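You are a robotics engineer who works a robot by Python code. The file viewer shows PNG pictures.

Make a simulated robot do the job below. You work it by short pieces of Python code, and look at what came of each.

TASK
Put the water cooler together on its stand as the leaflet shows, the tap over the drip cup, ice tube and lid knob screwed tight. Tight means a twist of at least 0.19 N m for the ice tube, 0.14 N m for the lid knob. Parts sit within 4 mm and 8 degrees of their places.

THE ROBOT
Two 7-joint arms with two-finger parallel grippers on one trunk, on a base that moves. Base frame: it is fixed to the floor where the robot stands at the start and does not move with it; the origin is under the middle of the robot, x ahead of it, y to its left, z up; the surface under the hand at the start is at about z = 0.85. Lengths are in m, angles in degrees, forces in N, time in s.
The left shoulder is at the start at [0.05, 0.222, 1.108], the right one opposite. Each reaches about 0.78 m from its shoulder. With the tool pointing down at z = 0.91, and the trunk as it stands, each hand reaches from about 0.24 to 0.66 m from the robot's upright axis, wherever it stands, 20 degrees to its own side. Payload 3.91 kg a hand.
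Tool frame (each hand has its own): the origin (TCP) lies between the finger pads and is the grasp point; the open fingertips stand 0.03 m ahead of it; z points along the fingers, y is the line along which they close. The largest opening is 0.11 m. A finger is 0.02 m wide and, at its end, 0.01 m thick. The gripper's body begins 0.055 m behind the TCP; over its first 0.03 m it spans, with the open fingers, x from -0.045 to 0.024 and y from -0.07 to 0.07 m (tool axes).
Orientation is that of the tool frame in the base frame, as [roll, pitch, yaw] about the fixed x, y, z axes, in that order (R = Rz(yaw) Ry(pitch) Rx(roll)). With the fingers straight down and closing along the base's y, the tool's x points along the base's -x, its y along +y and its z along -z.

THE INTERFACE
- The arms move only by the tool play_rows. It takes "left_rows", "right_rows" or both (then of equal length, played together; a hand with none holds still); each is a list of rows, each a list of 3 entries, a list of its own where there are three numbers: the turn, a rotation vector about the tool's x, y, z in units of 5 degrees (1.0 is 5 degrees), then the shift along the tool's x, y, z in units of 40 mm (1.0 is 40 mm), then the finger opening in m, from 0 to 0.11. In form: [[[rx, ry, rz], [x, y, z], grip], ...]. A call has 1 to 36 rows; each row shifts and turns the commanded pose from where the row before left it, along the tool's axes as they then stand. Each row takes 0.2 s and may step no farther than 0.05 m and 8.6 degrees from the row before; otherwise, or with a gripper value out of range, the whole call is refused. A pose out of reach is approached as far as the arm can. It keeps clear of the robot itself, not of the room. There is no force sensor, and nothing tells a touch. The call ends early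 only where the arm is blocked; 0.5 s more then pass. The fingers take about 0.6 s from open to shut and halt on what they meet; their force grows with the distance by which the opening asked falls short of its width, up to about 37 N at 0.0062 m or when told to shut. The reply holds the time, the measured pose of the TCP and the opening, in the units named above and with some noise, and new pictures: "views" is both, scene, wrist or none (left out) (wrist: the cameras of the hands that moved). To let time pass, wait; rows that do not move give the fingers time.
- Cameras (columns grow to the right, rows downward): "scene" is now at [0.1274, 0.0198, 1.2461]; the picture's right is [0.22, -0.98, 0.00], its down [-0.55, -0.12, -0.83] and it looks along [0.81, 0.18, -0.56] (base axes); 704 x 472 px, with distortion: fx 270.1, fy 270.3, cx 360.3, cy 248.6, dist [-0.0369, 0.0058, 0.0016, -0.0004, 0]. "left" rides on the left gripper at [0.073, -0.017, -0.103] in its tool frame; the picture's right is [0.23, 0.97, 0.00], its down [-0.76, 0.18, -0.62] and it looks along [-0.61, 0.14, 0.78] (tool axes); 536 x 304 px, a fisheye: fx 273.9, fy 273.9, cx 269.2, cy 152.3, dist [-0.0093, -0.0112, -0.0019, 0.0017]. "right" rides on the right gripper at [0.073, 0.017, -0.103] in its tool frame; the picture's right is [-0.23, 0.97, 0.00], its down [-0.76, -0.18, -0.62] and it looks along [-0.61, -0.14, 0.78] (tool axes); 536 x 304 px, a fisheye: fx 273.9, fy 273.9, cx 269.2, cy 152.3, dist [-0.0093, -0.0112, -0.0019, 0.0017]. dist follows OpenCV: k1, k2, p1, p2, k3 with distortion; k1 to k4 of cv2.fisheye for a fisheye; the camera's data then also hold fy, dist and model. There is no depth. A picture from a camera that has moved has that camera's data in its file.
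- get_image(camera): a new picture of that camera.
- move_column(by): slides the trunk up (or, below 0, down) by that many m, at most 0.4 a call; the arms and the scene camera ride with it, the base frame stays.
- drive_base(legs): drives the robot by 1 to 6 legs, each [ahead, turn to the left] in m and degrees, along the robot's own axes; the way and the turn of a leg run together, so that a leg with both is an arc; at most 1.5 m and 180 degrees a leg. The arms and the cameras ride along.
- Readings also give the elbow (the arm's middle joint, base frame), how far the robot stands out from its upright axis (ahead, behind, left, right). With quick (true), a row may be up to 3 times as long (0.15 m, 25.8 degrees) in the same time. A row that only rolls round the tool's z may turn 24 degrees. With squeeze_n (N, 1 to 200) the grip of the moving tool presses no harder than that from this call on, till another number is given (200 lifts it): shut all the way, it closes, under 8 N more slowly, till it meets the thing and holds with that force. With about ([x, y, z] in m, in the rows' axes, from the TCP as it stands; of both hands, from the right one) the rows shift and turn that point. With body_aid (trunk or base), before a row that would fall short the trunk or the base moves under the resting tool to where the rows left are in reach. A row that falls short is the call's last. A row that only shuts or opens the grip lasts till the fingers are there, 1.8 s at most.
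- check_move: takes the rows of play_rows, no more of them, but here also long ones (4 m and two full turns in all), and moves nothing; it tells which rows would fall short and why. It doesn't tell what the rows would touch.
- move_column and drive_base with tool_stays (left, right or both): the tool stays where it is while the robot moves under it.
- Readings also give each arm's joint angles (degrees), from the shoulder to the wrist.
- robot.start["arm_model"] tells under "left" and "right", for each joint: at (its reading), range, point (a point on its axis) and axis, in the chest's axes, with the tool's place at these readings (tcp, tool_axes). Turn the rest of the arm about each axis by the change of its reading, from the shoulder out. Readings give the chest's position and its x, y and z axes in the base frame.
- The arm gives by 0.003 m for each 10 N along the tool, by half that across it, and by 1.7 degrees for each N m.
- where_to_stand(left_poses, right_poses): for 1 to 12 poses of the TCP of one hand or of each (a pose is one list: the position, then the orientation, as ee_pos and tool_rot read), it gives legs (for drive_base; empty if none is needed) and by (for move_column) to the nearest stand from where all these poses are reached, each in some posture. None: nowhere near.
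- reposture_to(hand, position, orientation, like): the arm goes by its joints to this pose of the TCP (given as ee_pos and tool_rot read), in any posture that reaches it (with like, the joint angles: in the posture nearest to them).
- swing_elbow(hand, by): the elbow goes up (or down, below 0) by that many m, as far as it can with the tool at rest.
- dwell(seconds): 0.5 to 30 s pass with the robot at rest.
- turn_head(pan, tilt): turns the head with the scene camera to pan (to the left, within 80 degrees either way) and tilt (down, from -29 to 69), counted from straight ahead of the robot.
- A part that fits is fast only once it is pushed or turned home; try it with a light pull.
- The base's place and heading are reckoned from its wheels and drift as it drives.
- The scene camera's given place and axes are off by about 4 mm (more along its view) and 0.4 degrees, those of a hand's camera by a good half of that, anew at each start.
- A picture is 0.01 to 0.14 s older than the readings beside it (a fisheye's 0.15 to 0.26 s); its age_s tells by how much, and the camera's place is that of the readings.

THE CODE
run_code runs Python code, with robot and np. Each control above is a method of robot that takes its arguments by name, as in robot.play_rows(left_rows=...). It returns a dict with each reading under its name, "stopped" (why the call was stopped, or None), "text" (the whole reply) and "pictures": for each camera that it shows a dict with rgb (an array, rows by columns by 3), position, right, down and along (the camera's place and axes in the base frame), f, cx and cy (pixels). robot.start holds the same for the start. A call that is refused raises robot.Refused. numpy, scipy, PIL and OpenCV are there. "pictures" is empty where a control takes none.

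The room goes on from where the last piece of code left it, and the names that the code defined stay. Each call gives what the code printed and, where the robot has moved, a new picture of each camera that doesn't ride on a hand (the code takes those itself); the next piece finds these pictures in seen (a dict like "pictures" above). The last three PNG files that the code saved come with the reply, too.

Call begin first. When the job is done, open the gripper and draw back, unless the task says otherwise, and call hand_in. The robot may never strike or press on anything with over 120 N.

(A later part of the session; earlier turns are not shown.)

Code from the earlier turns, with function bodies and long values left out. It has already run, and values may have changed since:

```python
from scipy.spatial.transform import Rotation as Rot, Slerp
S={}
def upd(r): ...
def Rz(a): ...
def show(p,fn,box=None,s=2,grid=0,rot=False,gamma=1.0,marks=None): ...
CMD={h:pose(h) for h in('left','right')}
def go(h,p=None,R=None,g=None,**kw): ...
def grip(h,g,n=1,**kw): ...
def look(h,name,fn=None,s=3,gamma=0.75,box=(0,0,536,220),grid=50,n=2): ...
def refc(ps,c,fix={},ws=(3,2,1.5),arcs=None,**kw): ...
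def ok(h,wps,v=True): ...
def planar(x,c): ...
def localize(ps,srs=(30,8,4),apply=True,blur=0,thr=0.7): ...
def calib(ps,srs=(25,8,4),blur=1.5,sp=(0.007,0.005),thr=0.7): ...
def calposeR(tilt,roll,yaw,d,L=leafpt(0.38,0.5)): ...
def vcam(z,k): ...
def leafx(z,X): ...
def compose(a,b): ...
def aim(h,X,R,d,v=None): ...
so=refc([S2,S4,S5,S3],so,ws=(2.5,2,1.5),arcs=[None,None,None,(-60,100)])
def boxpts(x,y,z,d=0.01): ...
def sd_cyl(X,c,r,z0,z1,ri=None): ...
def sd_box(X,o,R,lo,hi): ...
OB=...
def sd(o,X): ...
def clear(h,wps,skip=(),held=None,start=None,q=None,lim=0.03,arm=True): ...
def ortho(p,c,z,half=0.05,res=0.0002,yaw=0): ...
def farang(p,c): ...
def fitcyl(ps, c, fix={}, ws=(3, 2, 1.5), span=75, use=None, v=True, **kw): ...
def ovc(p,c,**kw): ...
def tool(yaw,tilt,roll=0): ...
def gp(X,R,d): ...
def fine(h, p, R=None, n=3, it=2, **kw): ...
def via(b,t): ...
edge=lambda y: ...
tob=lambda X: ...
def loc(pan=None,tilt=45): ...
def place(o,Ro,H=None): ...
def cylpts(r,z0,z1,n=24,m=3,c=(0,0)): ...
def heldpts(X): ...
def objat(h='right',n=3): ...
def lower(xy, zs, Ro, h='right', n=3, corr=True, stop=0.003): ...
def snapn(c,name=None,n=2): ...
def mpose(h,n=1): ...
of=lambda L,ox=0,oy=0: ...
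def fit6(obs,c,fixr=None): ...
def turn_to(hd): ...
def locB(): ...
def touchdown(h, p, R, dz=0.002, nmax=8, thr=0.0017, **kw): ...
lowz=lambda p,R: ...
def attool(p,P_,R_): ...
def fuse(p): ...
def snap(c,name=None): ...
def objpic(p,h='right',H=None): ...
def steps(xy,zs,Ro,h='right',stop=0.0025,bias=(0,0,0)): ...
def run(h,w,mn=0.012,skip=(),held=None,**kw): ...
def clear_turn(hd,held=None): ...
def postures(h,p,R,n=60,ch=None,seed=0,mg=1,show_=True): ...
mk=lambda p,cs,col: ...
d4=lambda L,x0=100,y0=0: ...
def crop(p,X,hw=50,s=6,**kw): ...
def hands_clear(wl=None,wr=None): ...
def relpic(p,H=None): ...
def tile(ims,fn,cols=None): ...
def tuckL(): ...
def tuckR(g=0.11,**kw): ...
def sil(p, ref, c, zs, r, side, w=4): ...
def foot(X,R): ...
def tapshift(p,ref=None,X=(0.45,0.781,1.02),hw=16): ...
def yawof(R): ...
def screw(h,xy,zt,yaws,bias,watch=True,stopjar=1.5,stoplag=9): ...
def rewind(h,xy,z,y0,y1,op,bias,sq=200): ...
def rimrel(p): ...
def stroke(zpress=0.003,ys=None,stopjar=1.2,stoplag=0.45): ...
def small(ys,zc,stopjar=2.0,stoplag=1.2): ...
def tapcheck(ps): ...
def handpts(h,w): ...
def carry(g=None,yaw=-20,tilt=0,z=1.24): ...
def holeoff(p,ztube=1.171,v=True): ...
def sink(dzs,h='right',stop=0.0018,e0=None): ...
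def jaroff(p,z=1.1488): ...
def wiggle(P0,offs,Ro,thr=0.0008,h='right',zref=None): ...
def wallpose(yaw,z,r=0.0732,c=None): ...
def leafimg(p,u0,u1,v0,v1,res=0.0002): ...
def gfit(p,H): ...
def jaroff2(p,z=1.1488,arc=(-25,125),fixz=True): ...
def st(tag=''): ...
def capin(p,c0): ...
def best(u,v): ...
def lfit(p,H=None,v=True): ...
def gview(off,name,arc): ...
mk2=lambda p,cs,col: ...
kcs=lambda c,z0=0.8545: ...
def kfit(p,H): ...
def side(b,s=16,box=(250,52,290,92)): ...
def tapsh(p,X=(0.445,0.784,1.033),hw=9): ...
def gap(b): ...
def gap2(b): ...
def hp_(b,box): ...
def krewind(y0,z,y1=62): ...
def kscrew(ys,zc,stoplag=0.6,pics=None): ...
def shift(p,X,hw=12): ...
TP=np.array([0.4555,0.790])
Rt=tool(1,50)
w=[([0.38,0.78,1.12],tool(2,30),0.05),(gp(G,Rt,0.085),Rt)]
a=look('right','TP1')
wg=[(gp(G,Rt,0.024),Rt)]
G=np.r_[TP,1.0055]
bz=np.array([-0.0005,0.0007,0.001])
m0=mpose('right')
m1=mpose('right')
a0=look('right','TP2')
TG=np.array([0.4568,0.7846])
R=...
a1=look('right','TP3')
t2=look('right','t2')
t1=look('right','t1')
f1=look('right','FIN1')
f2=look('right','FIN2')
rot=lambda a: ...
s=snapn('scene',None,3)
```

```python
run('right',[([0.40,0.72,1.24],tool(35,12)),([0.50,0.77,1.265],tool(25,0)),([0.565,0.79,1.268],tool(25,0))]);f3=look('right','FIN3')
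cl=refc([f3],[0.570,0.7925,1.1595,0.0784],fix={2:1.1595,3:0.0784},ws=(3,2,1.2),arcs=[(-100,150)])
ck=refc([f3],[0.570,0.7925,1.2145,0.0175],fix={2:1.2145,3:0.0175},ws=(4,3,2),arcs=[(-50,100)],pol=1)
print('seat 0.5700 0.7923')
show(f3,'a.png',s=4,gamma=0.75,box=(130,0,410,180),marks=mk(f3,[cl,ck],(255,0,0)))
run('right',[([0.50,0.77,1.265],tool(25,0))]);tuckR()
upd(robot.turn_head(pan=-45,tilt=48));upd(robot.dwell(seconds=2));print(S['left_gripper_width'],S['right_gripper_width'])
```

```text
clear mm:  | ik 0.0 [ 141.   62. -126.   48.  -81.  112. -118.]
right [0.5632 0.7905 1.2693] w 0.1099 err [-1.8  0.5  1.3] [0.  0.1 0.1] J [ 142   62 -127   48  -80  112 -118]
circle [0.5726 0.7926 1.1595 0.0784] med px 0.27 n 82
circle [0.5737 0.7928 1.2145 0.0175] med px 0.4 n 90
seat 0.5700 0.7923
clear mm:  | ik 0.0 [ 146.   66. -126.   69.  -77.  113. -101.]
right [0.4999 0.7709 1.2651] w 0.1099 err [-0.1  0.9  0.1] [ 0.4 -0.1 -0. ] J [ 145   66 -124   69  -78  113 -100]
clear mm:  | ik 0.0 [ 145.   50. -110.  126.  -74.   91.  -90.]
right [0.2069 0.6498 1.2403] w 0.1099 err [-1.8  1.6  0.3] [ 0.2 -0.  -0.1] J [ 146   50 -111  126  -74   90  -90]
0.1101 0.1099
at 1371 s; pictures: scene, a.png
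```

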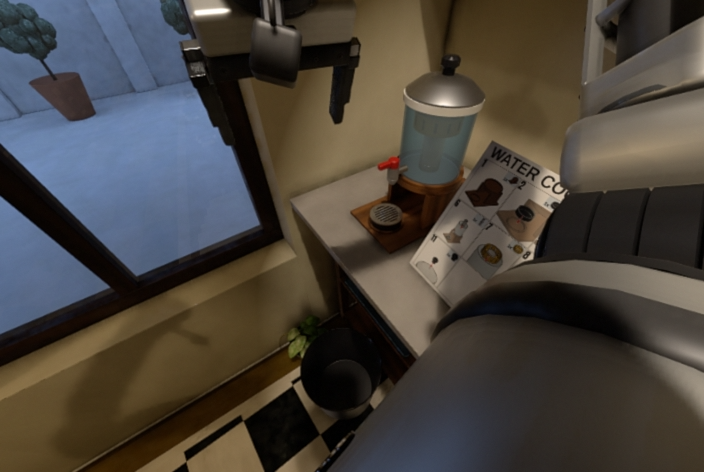

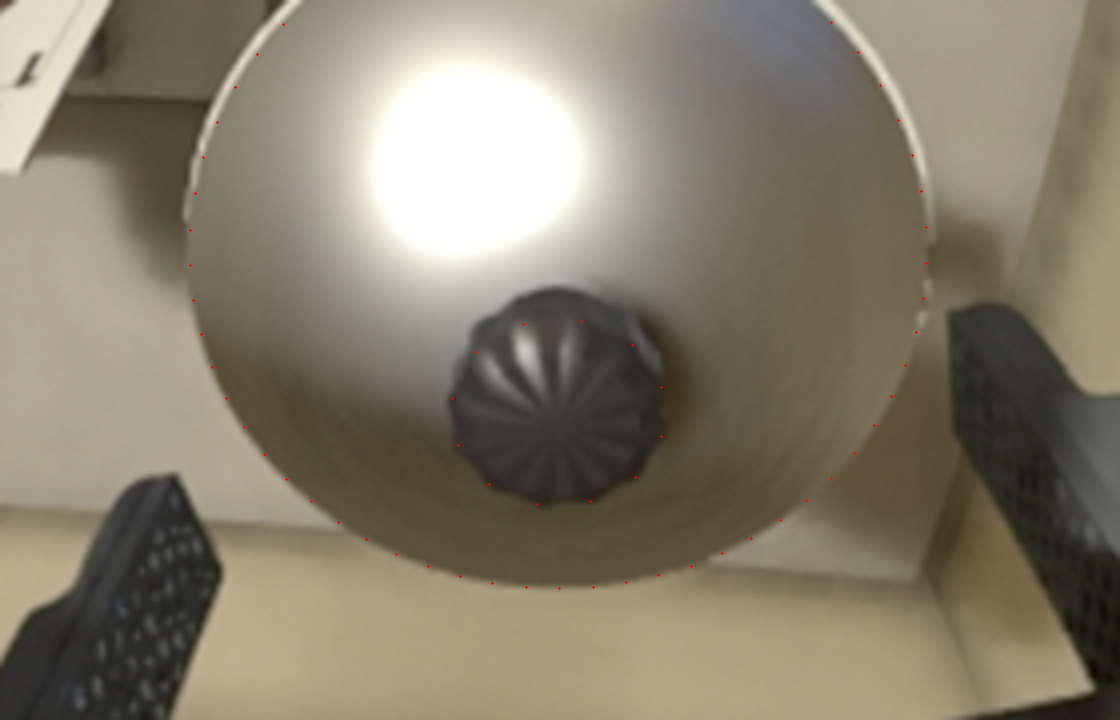

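```python
run('right',[([0.40,0.72,1.24],tool(35,12),0.07),([0.50,0.77,1.265],tool(25,0)),([0.5715,0.7905,1.266],tool(25,0))])
def lidpos(yaws=(25,-65,-155,-245)):
    out=[]
    for y in yaws:
        y0=yawof(CMD['right'][1]);go('right',[0.5715,0.7905,1.266],tool(y,0),quiet=True);p=look('right',None)
        c=refc([p],[0.571,0.7925,1.1595,0.0784],fix={2:1.1595,3:0.0784},ws=(3,2,1.2),arcs=[(y-100,y+100)]);out.append((y,p,c))
    print('mean',np.mean([c for _,_,c in out],0));return out
LP=lidpos()
for y in(-155,-65,25): go('right',[0.5715,0.7905,1.266],tool(y,0),quiet=True)
tile([show(p,None,box=(140,0,400,170),s=3.4,gamma=0.75) for y,p,c in LP],'a.png',2)
```

```text
clear mm: knob/fing 23 | ik 0.0 [ 141.   62. -126.   48.  -81.  112. -119.]
right [0.5727 0.7907 1.2663] w 0.07 err [1.2 0.2 0.3] [-0.2  0.1 -0. ] J [ 140   62 -126   47  -81  112 -120]
circle [0.5716 0.7921 1.1595 0.0784] med px 0.13 n 73
circle [0.5713 0.7921 1.1595 0.0784] med px 0.13 n 70
circle [0.5712 0.7914 1.1595 0.0784] med px 0.19 n 65
circle [0.5715 0.7917 1.1595 0.0784] med px 0.1 n 62
mean [0.5714 0.7918 1.1595 0.0784]
at 1393 s; pictures: scene, a.png
```

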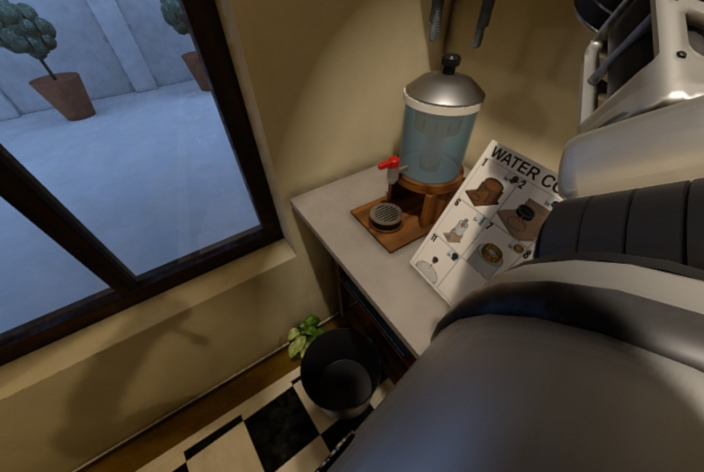

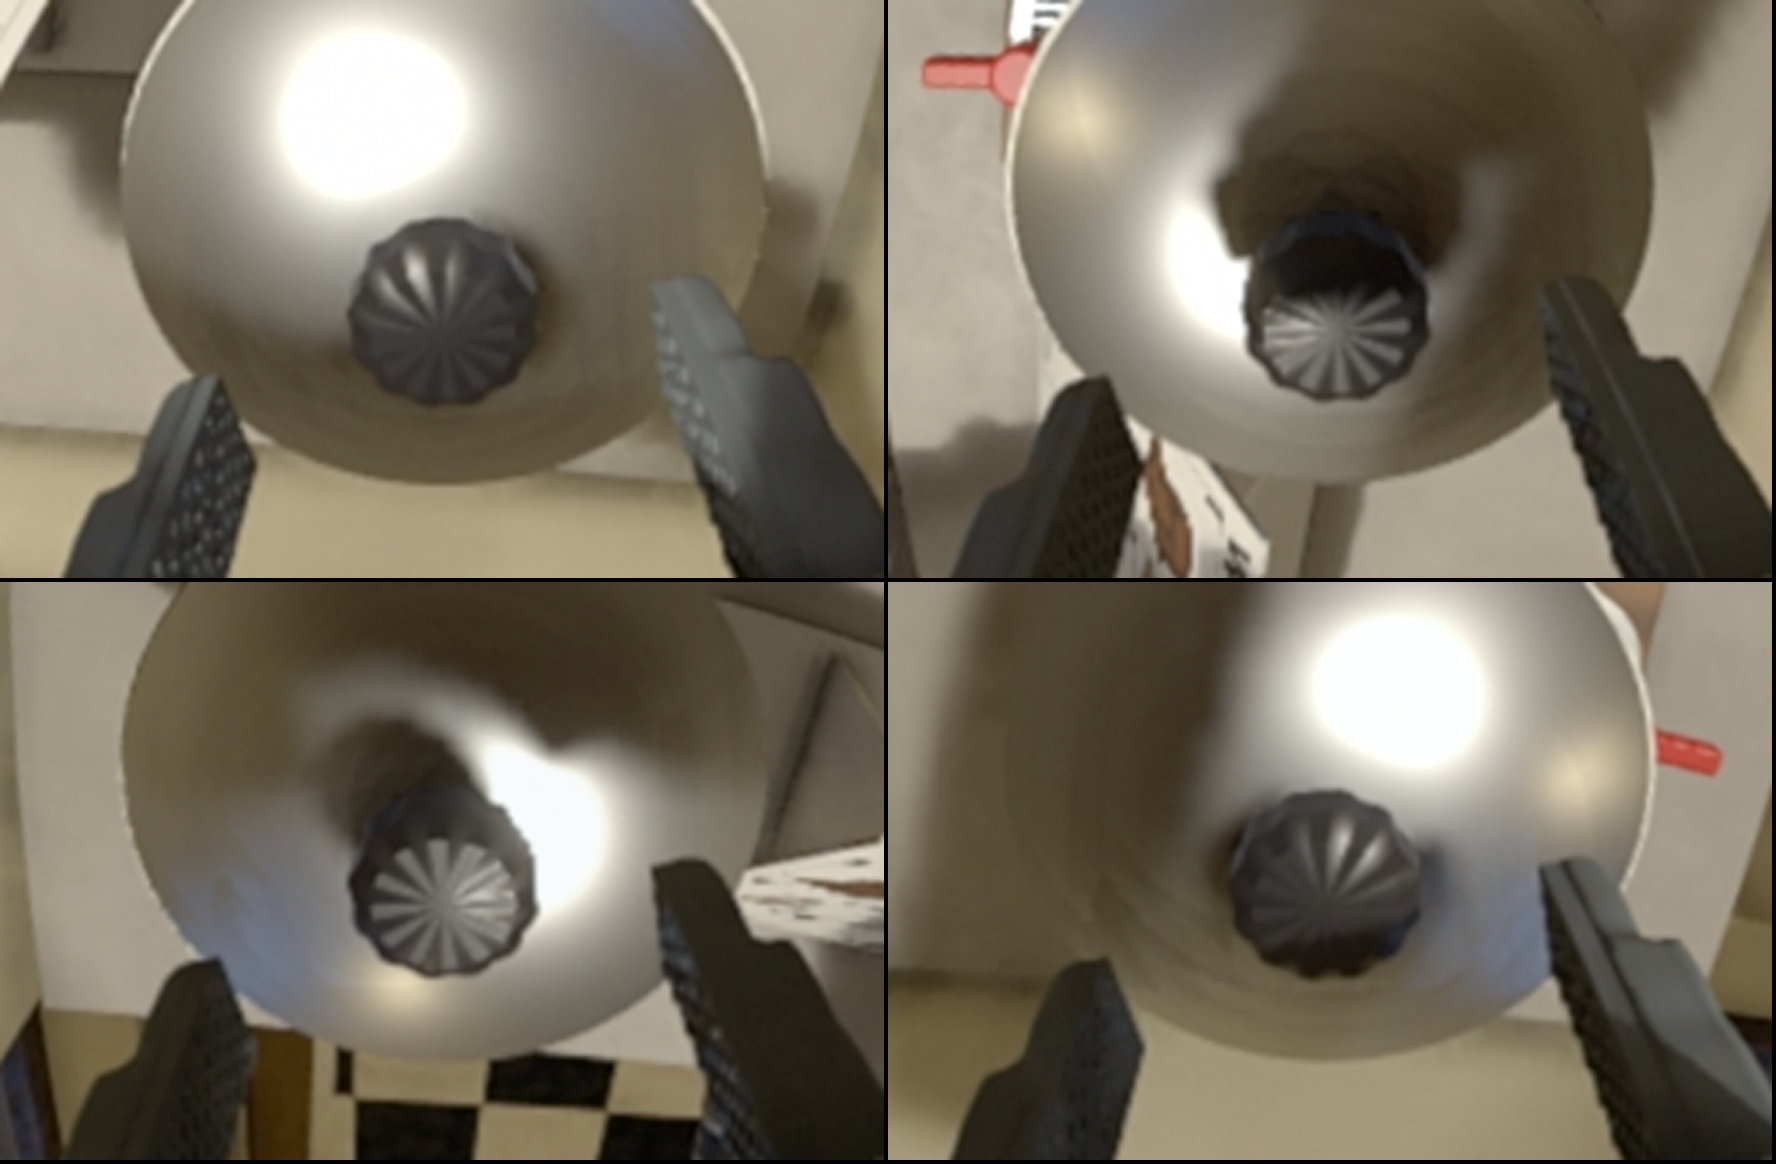

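```python
run('right',[([0.50,0.77,1.265],tool(25,0),0.11)]);tuckR()
upd(robot.turn_head(pan=-45,tilt=45));upd(robot.dwell(seconds=3));print(S['left_gripper_width'],S['right_gripper_width'])
s=snapn('scene',None,3);tile([crop(s,[0.54,0.79,1.03],110,5,gamma=0.8)],'b.png',1)
```

```text
clear mm: knob/fing 28 | ik 0.0 [ 144.   67. -122.   69.  -78.  114. -100.]
right [0.4972 0.7688 1.2653] w 0.1099 err [-2.8 -1.2  0.3] [ 0.2 -0.2  0.1] J [ 144   67 -122   70  -78  114 -100]
clear mm:  | ik 0.0 [ 143.   51. -108.  127.  -75.   91.  -90.]
right [0.208  0.6492 1.2397] w 0.1099 err [-0.8  1.  -0.3] [0.3 0.1 0.2] J [ 144   50 -108  126  -74   91  -90]
0.1101 0.1099
at 1400 s; pictures: scene, b.png
```

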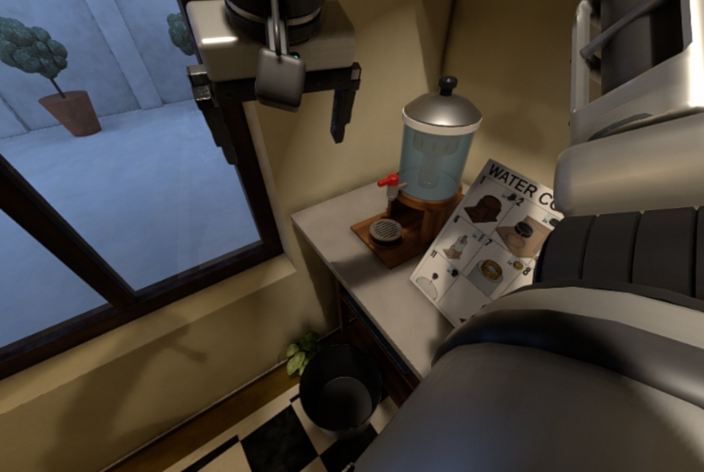

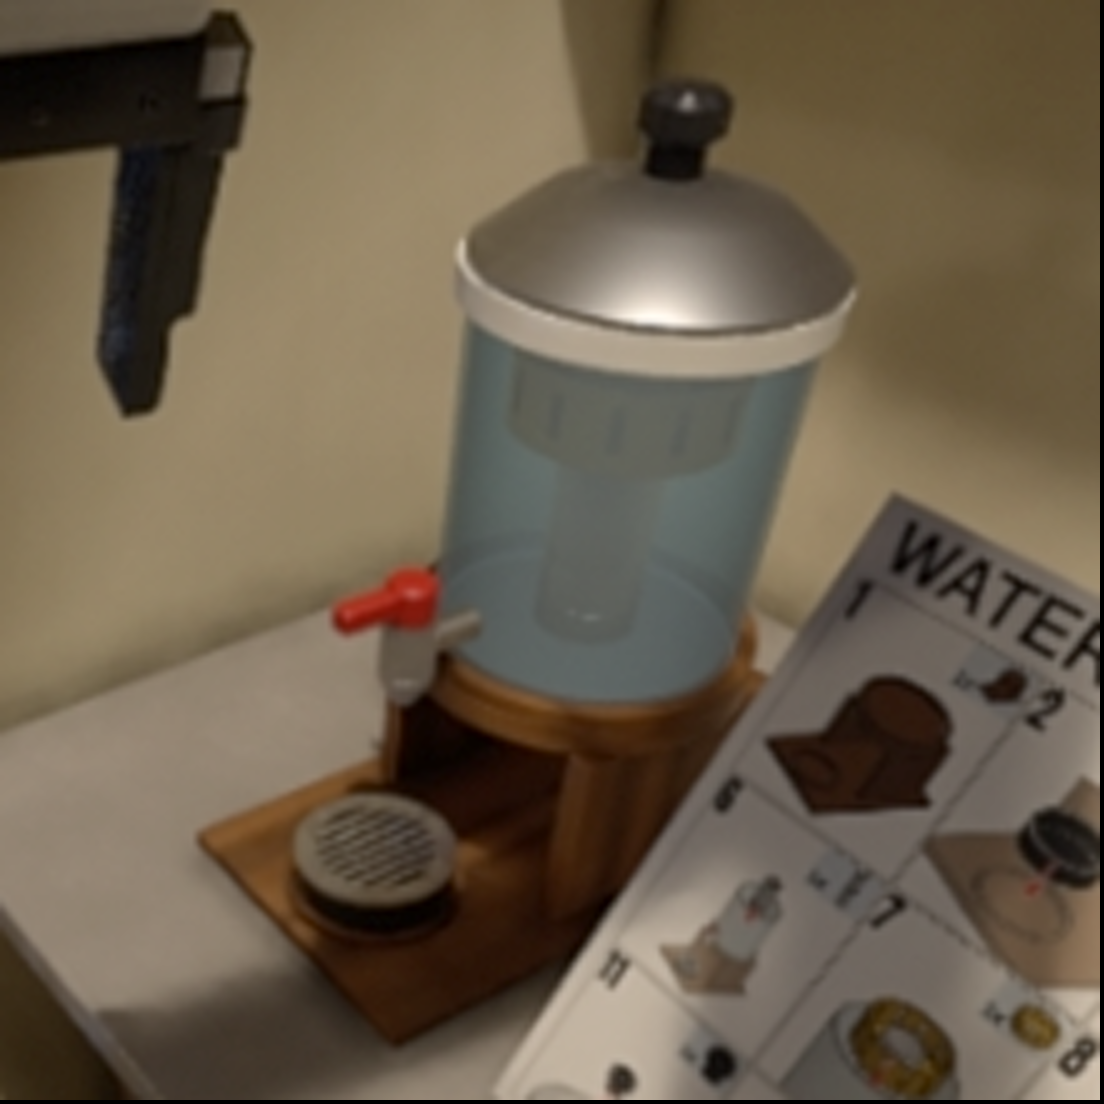

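Request:
hand_in()

```text
Handed in.
```

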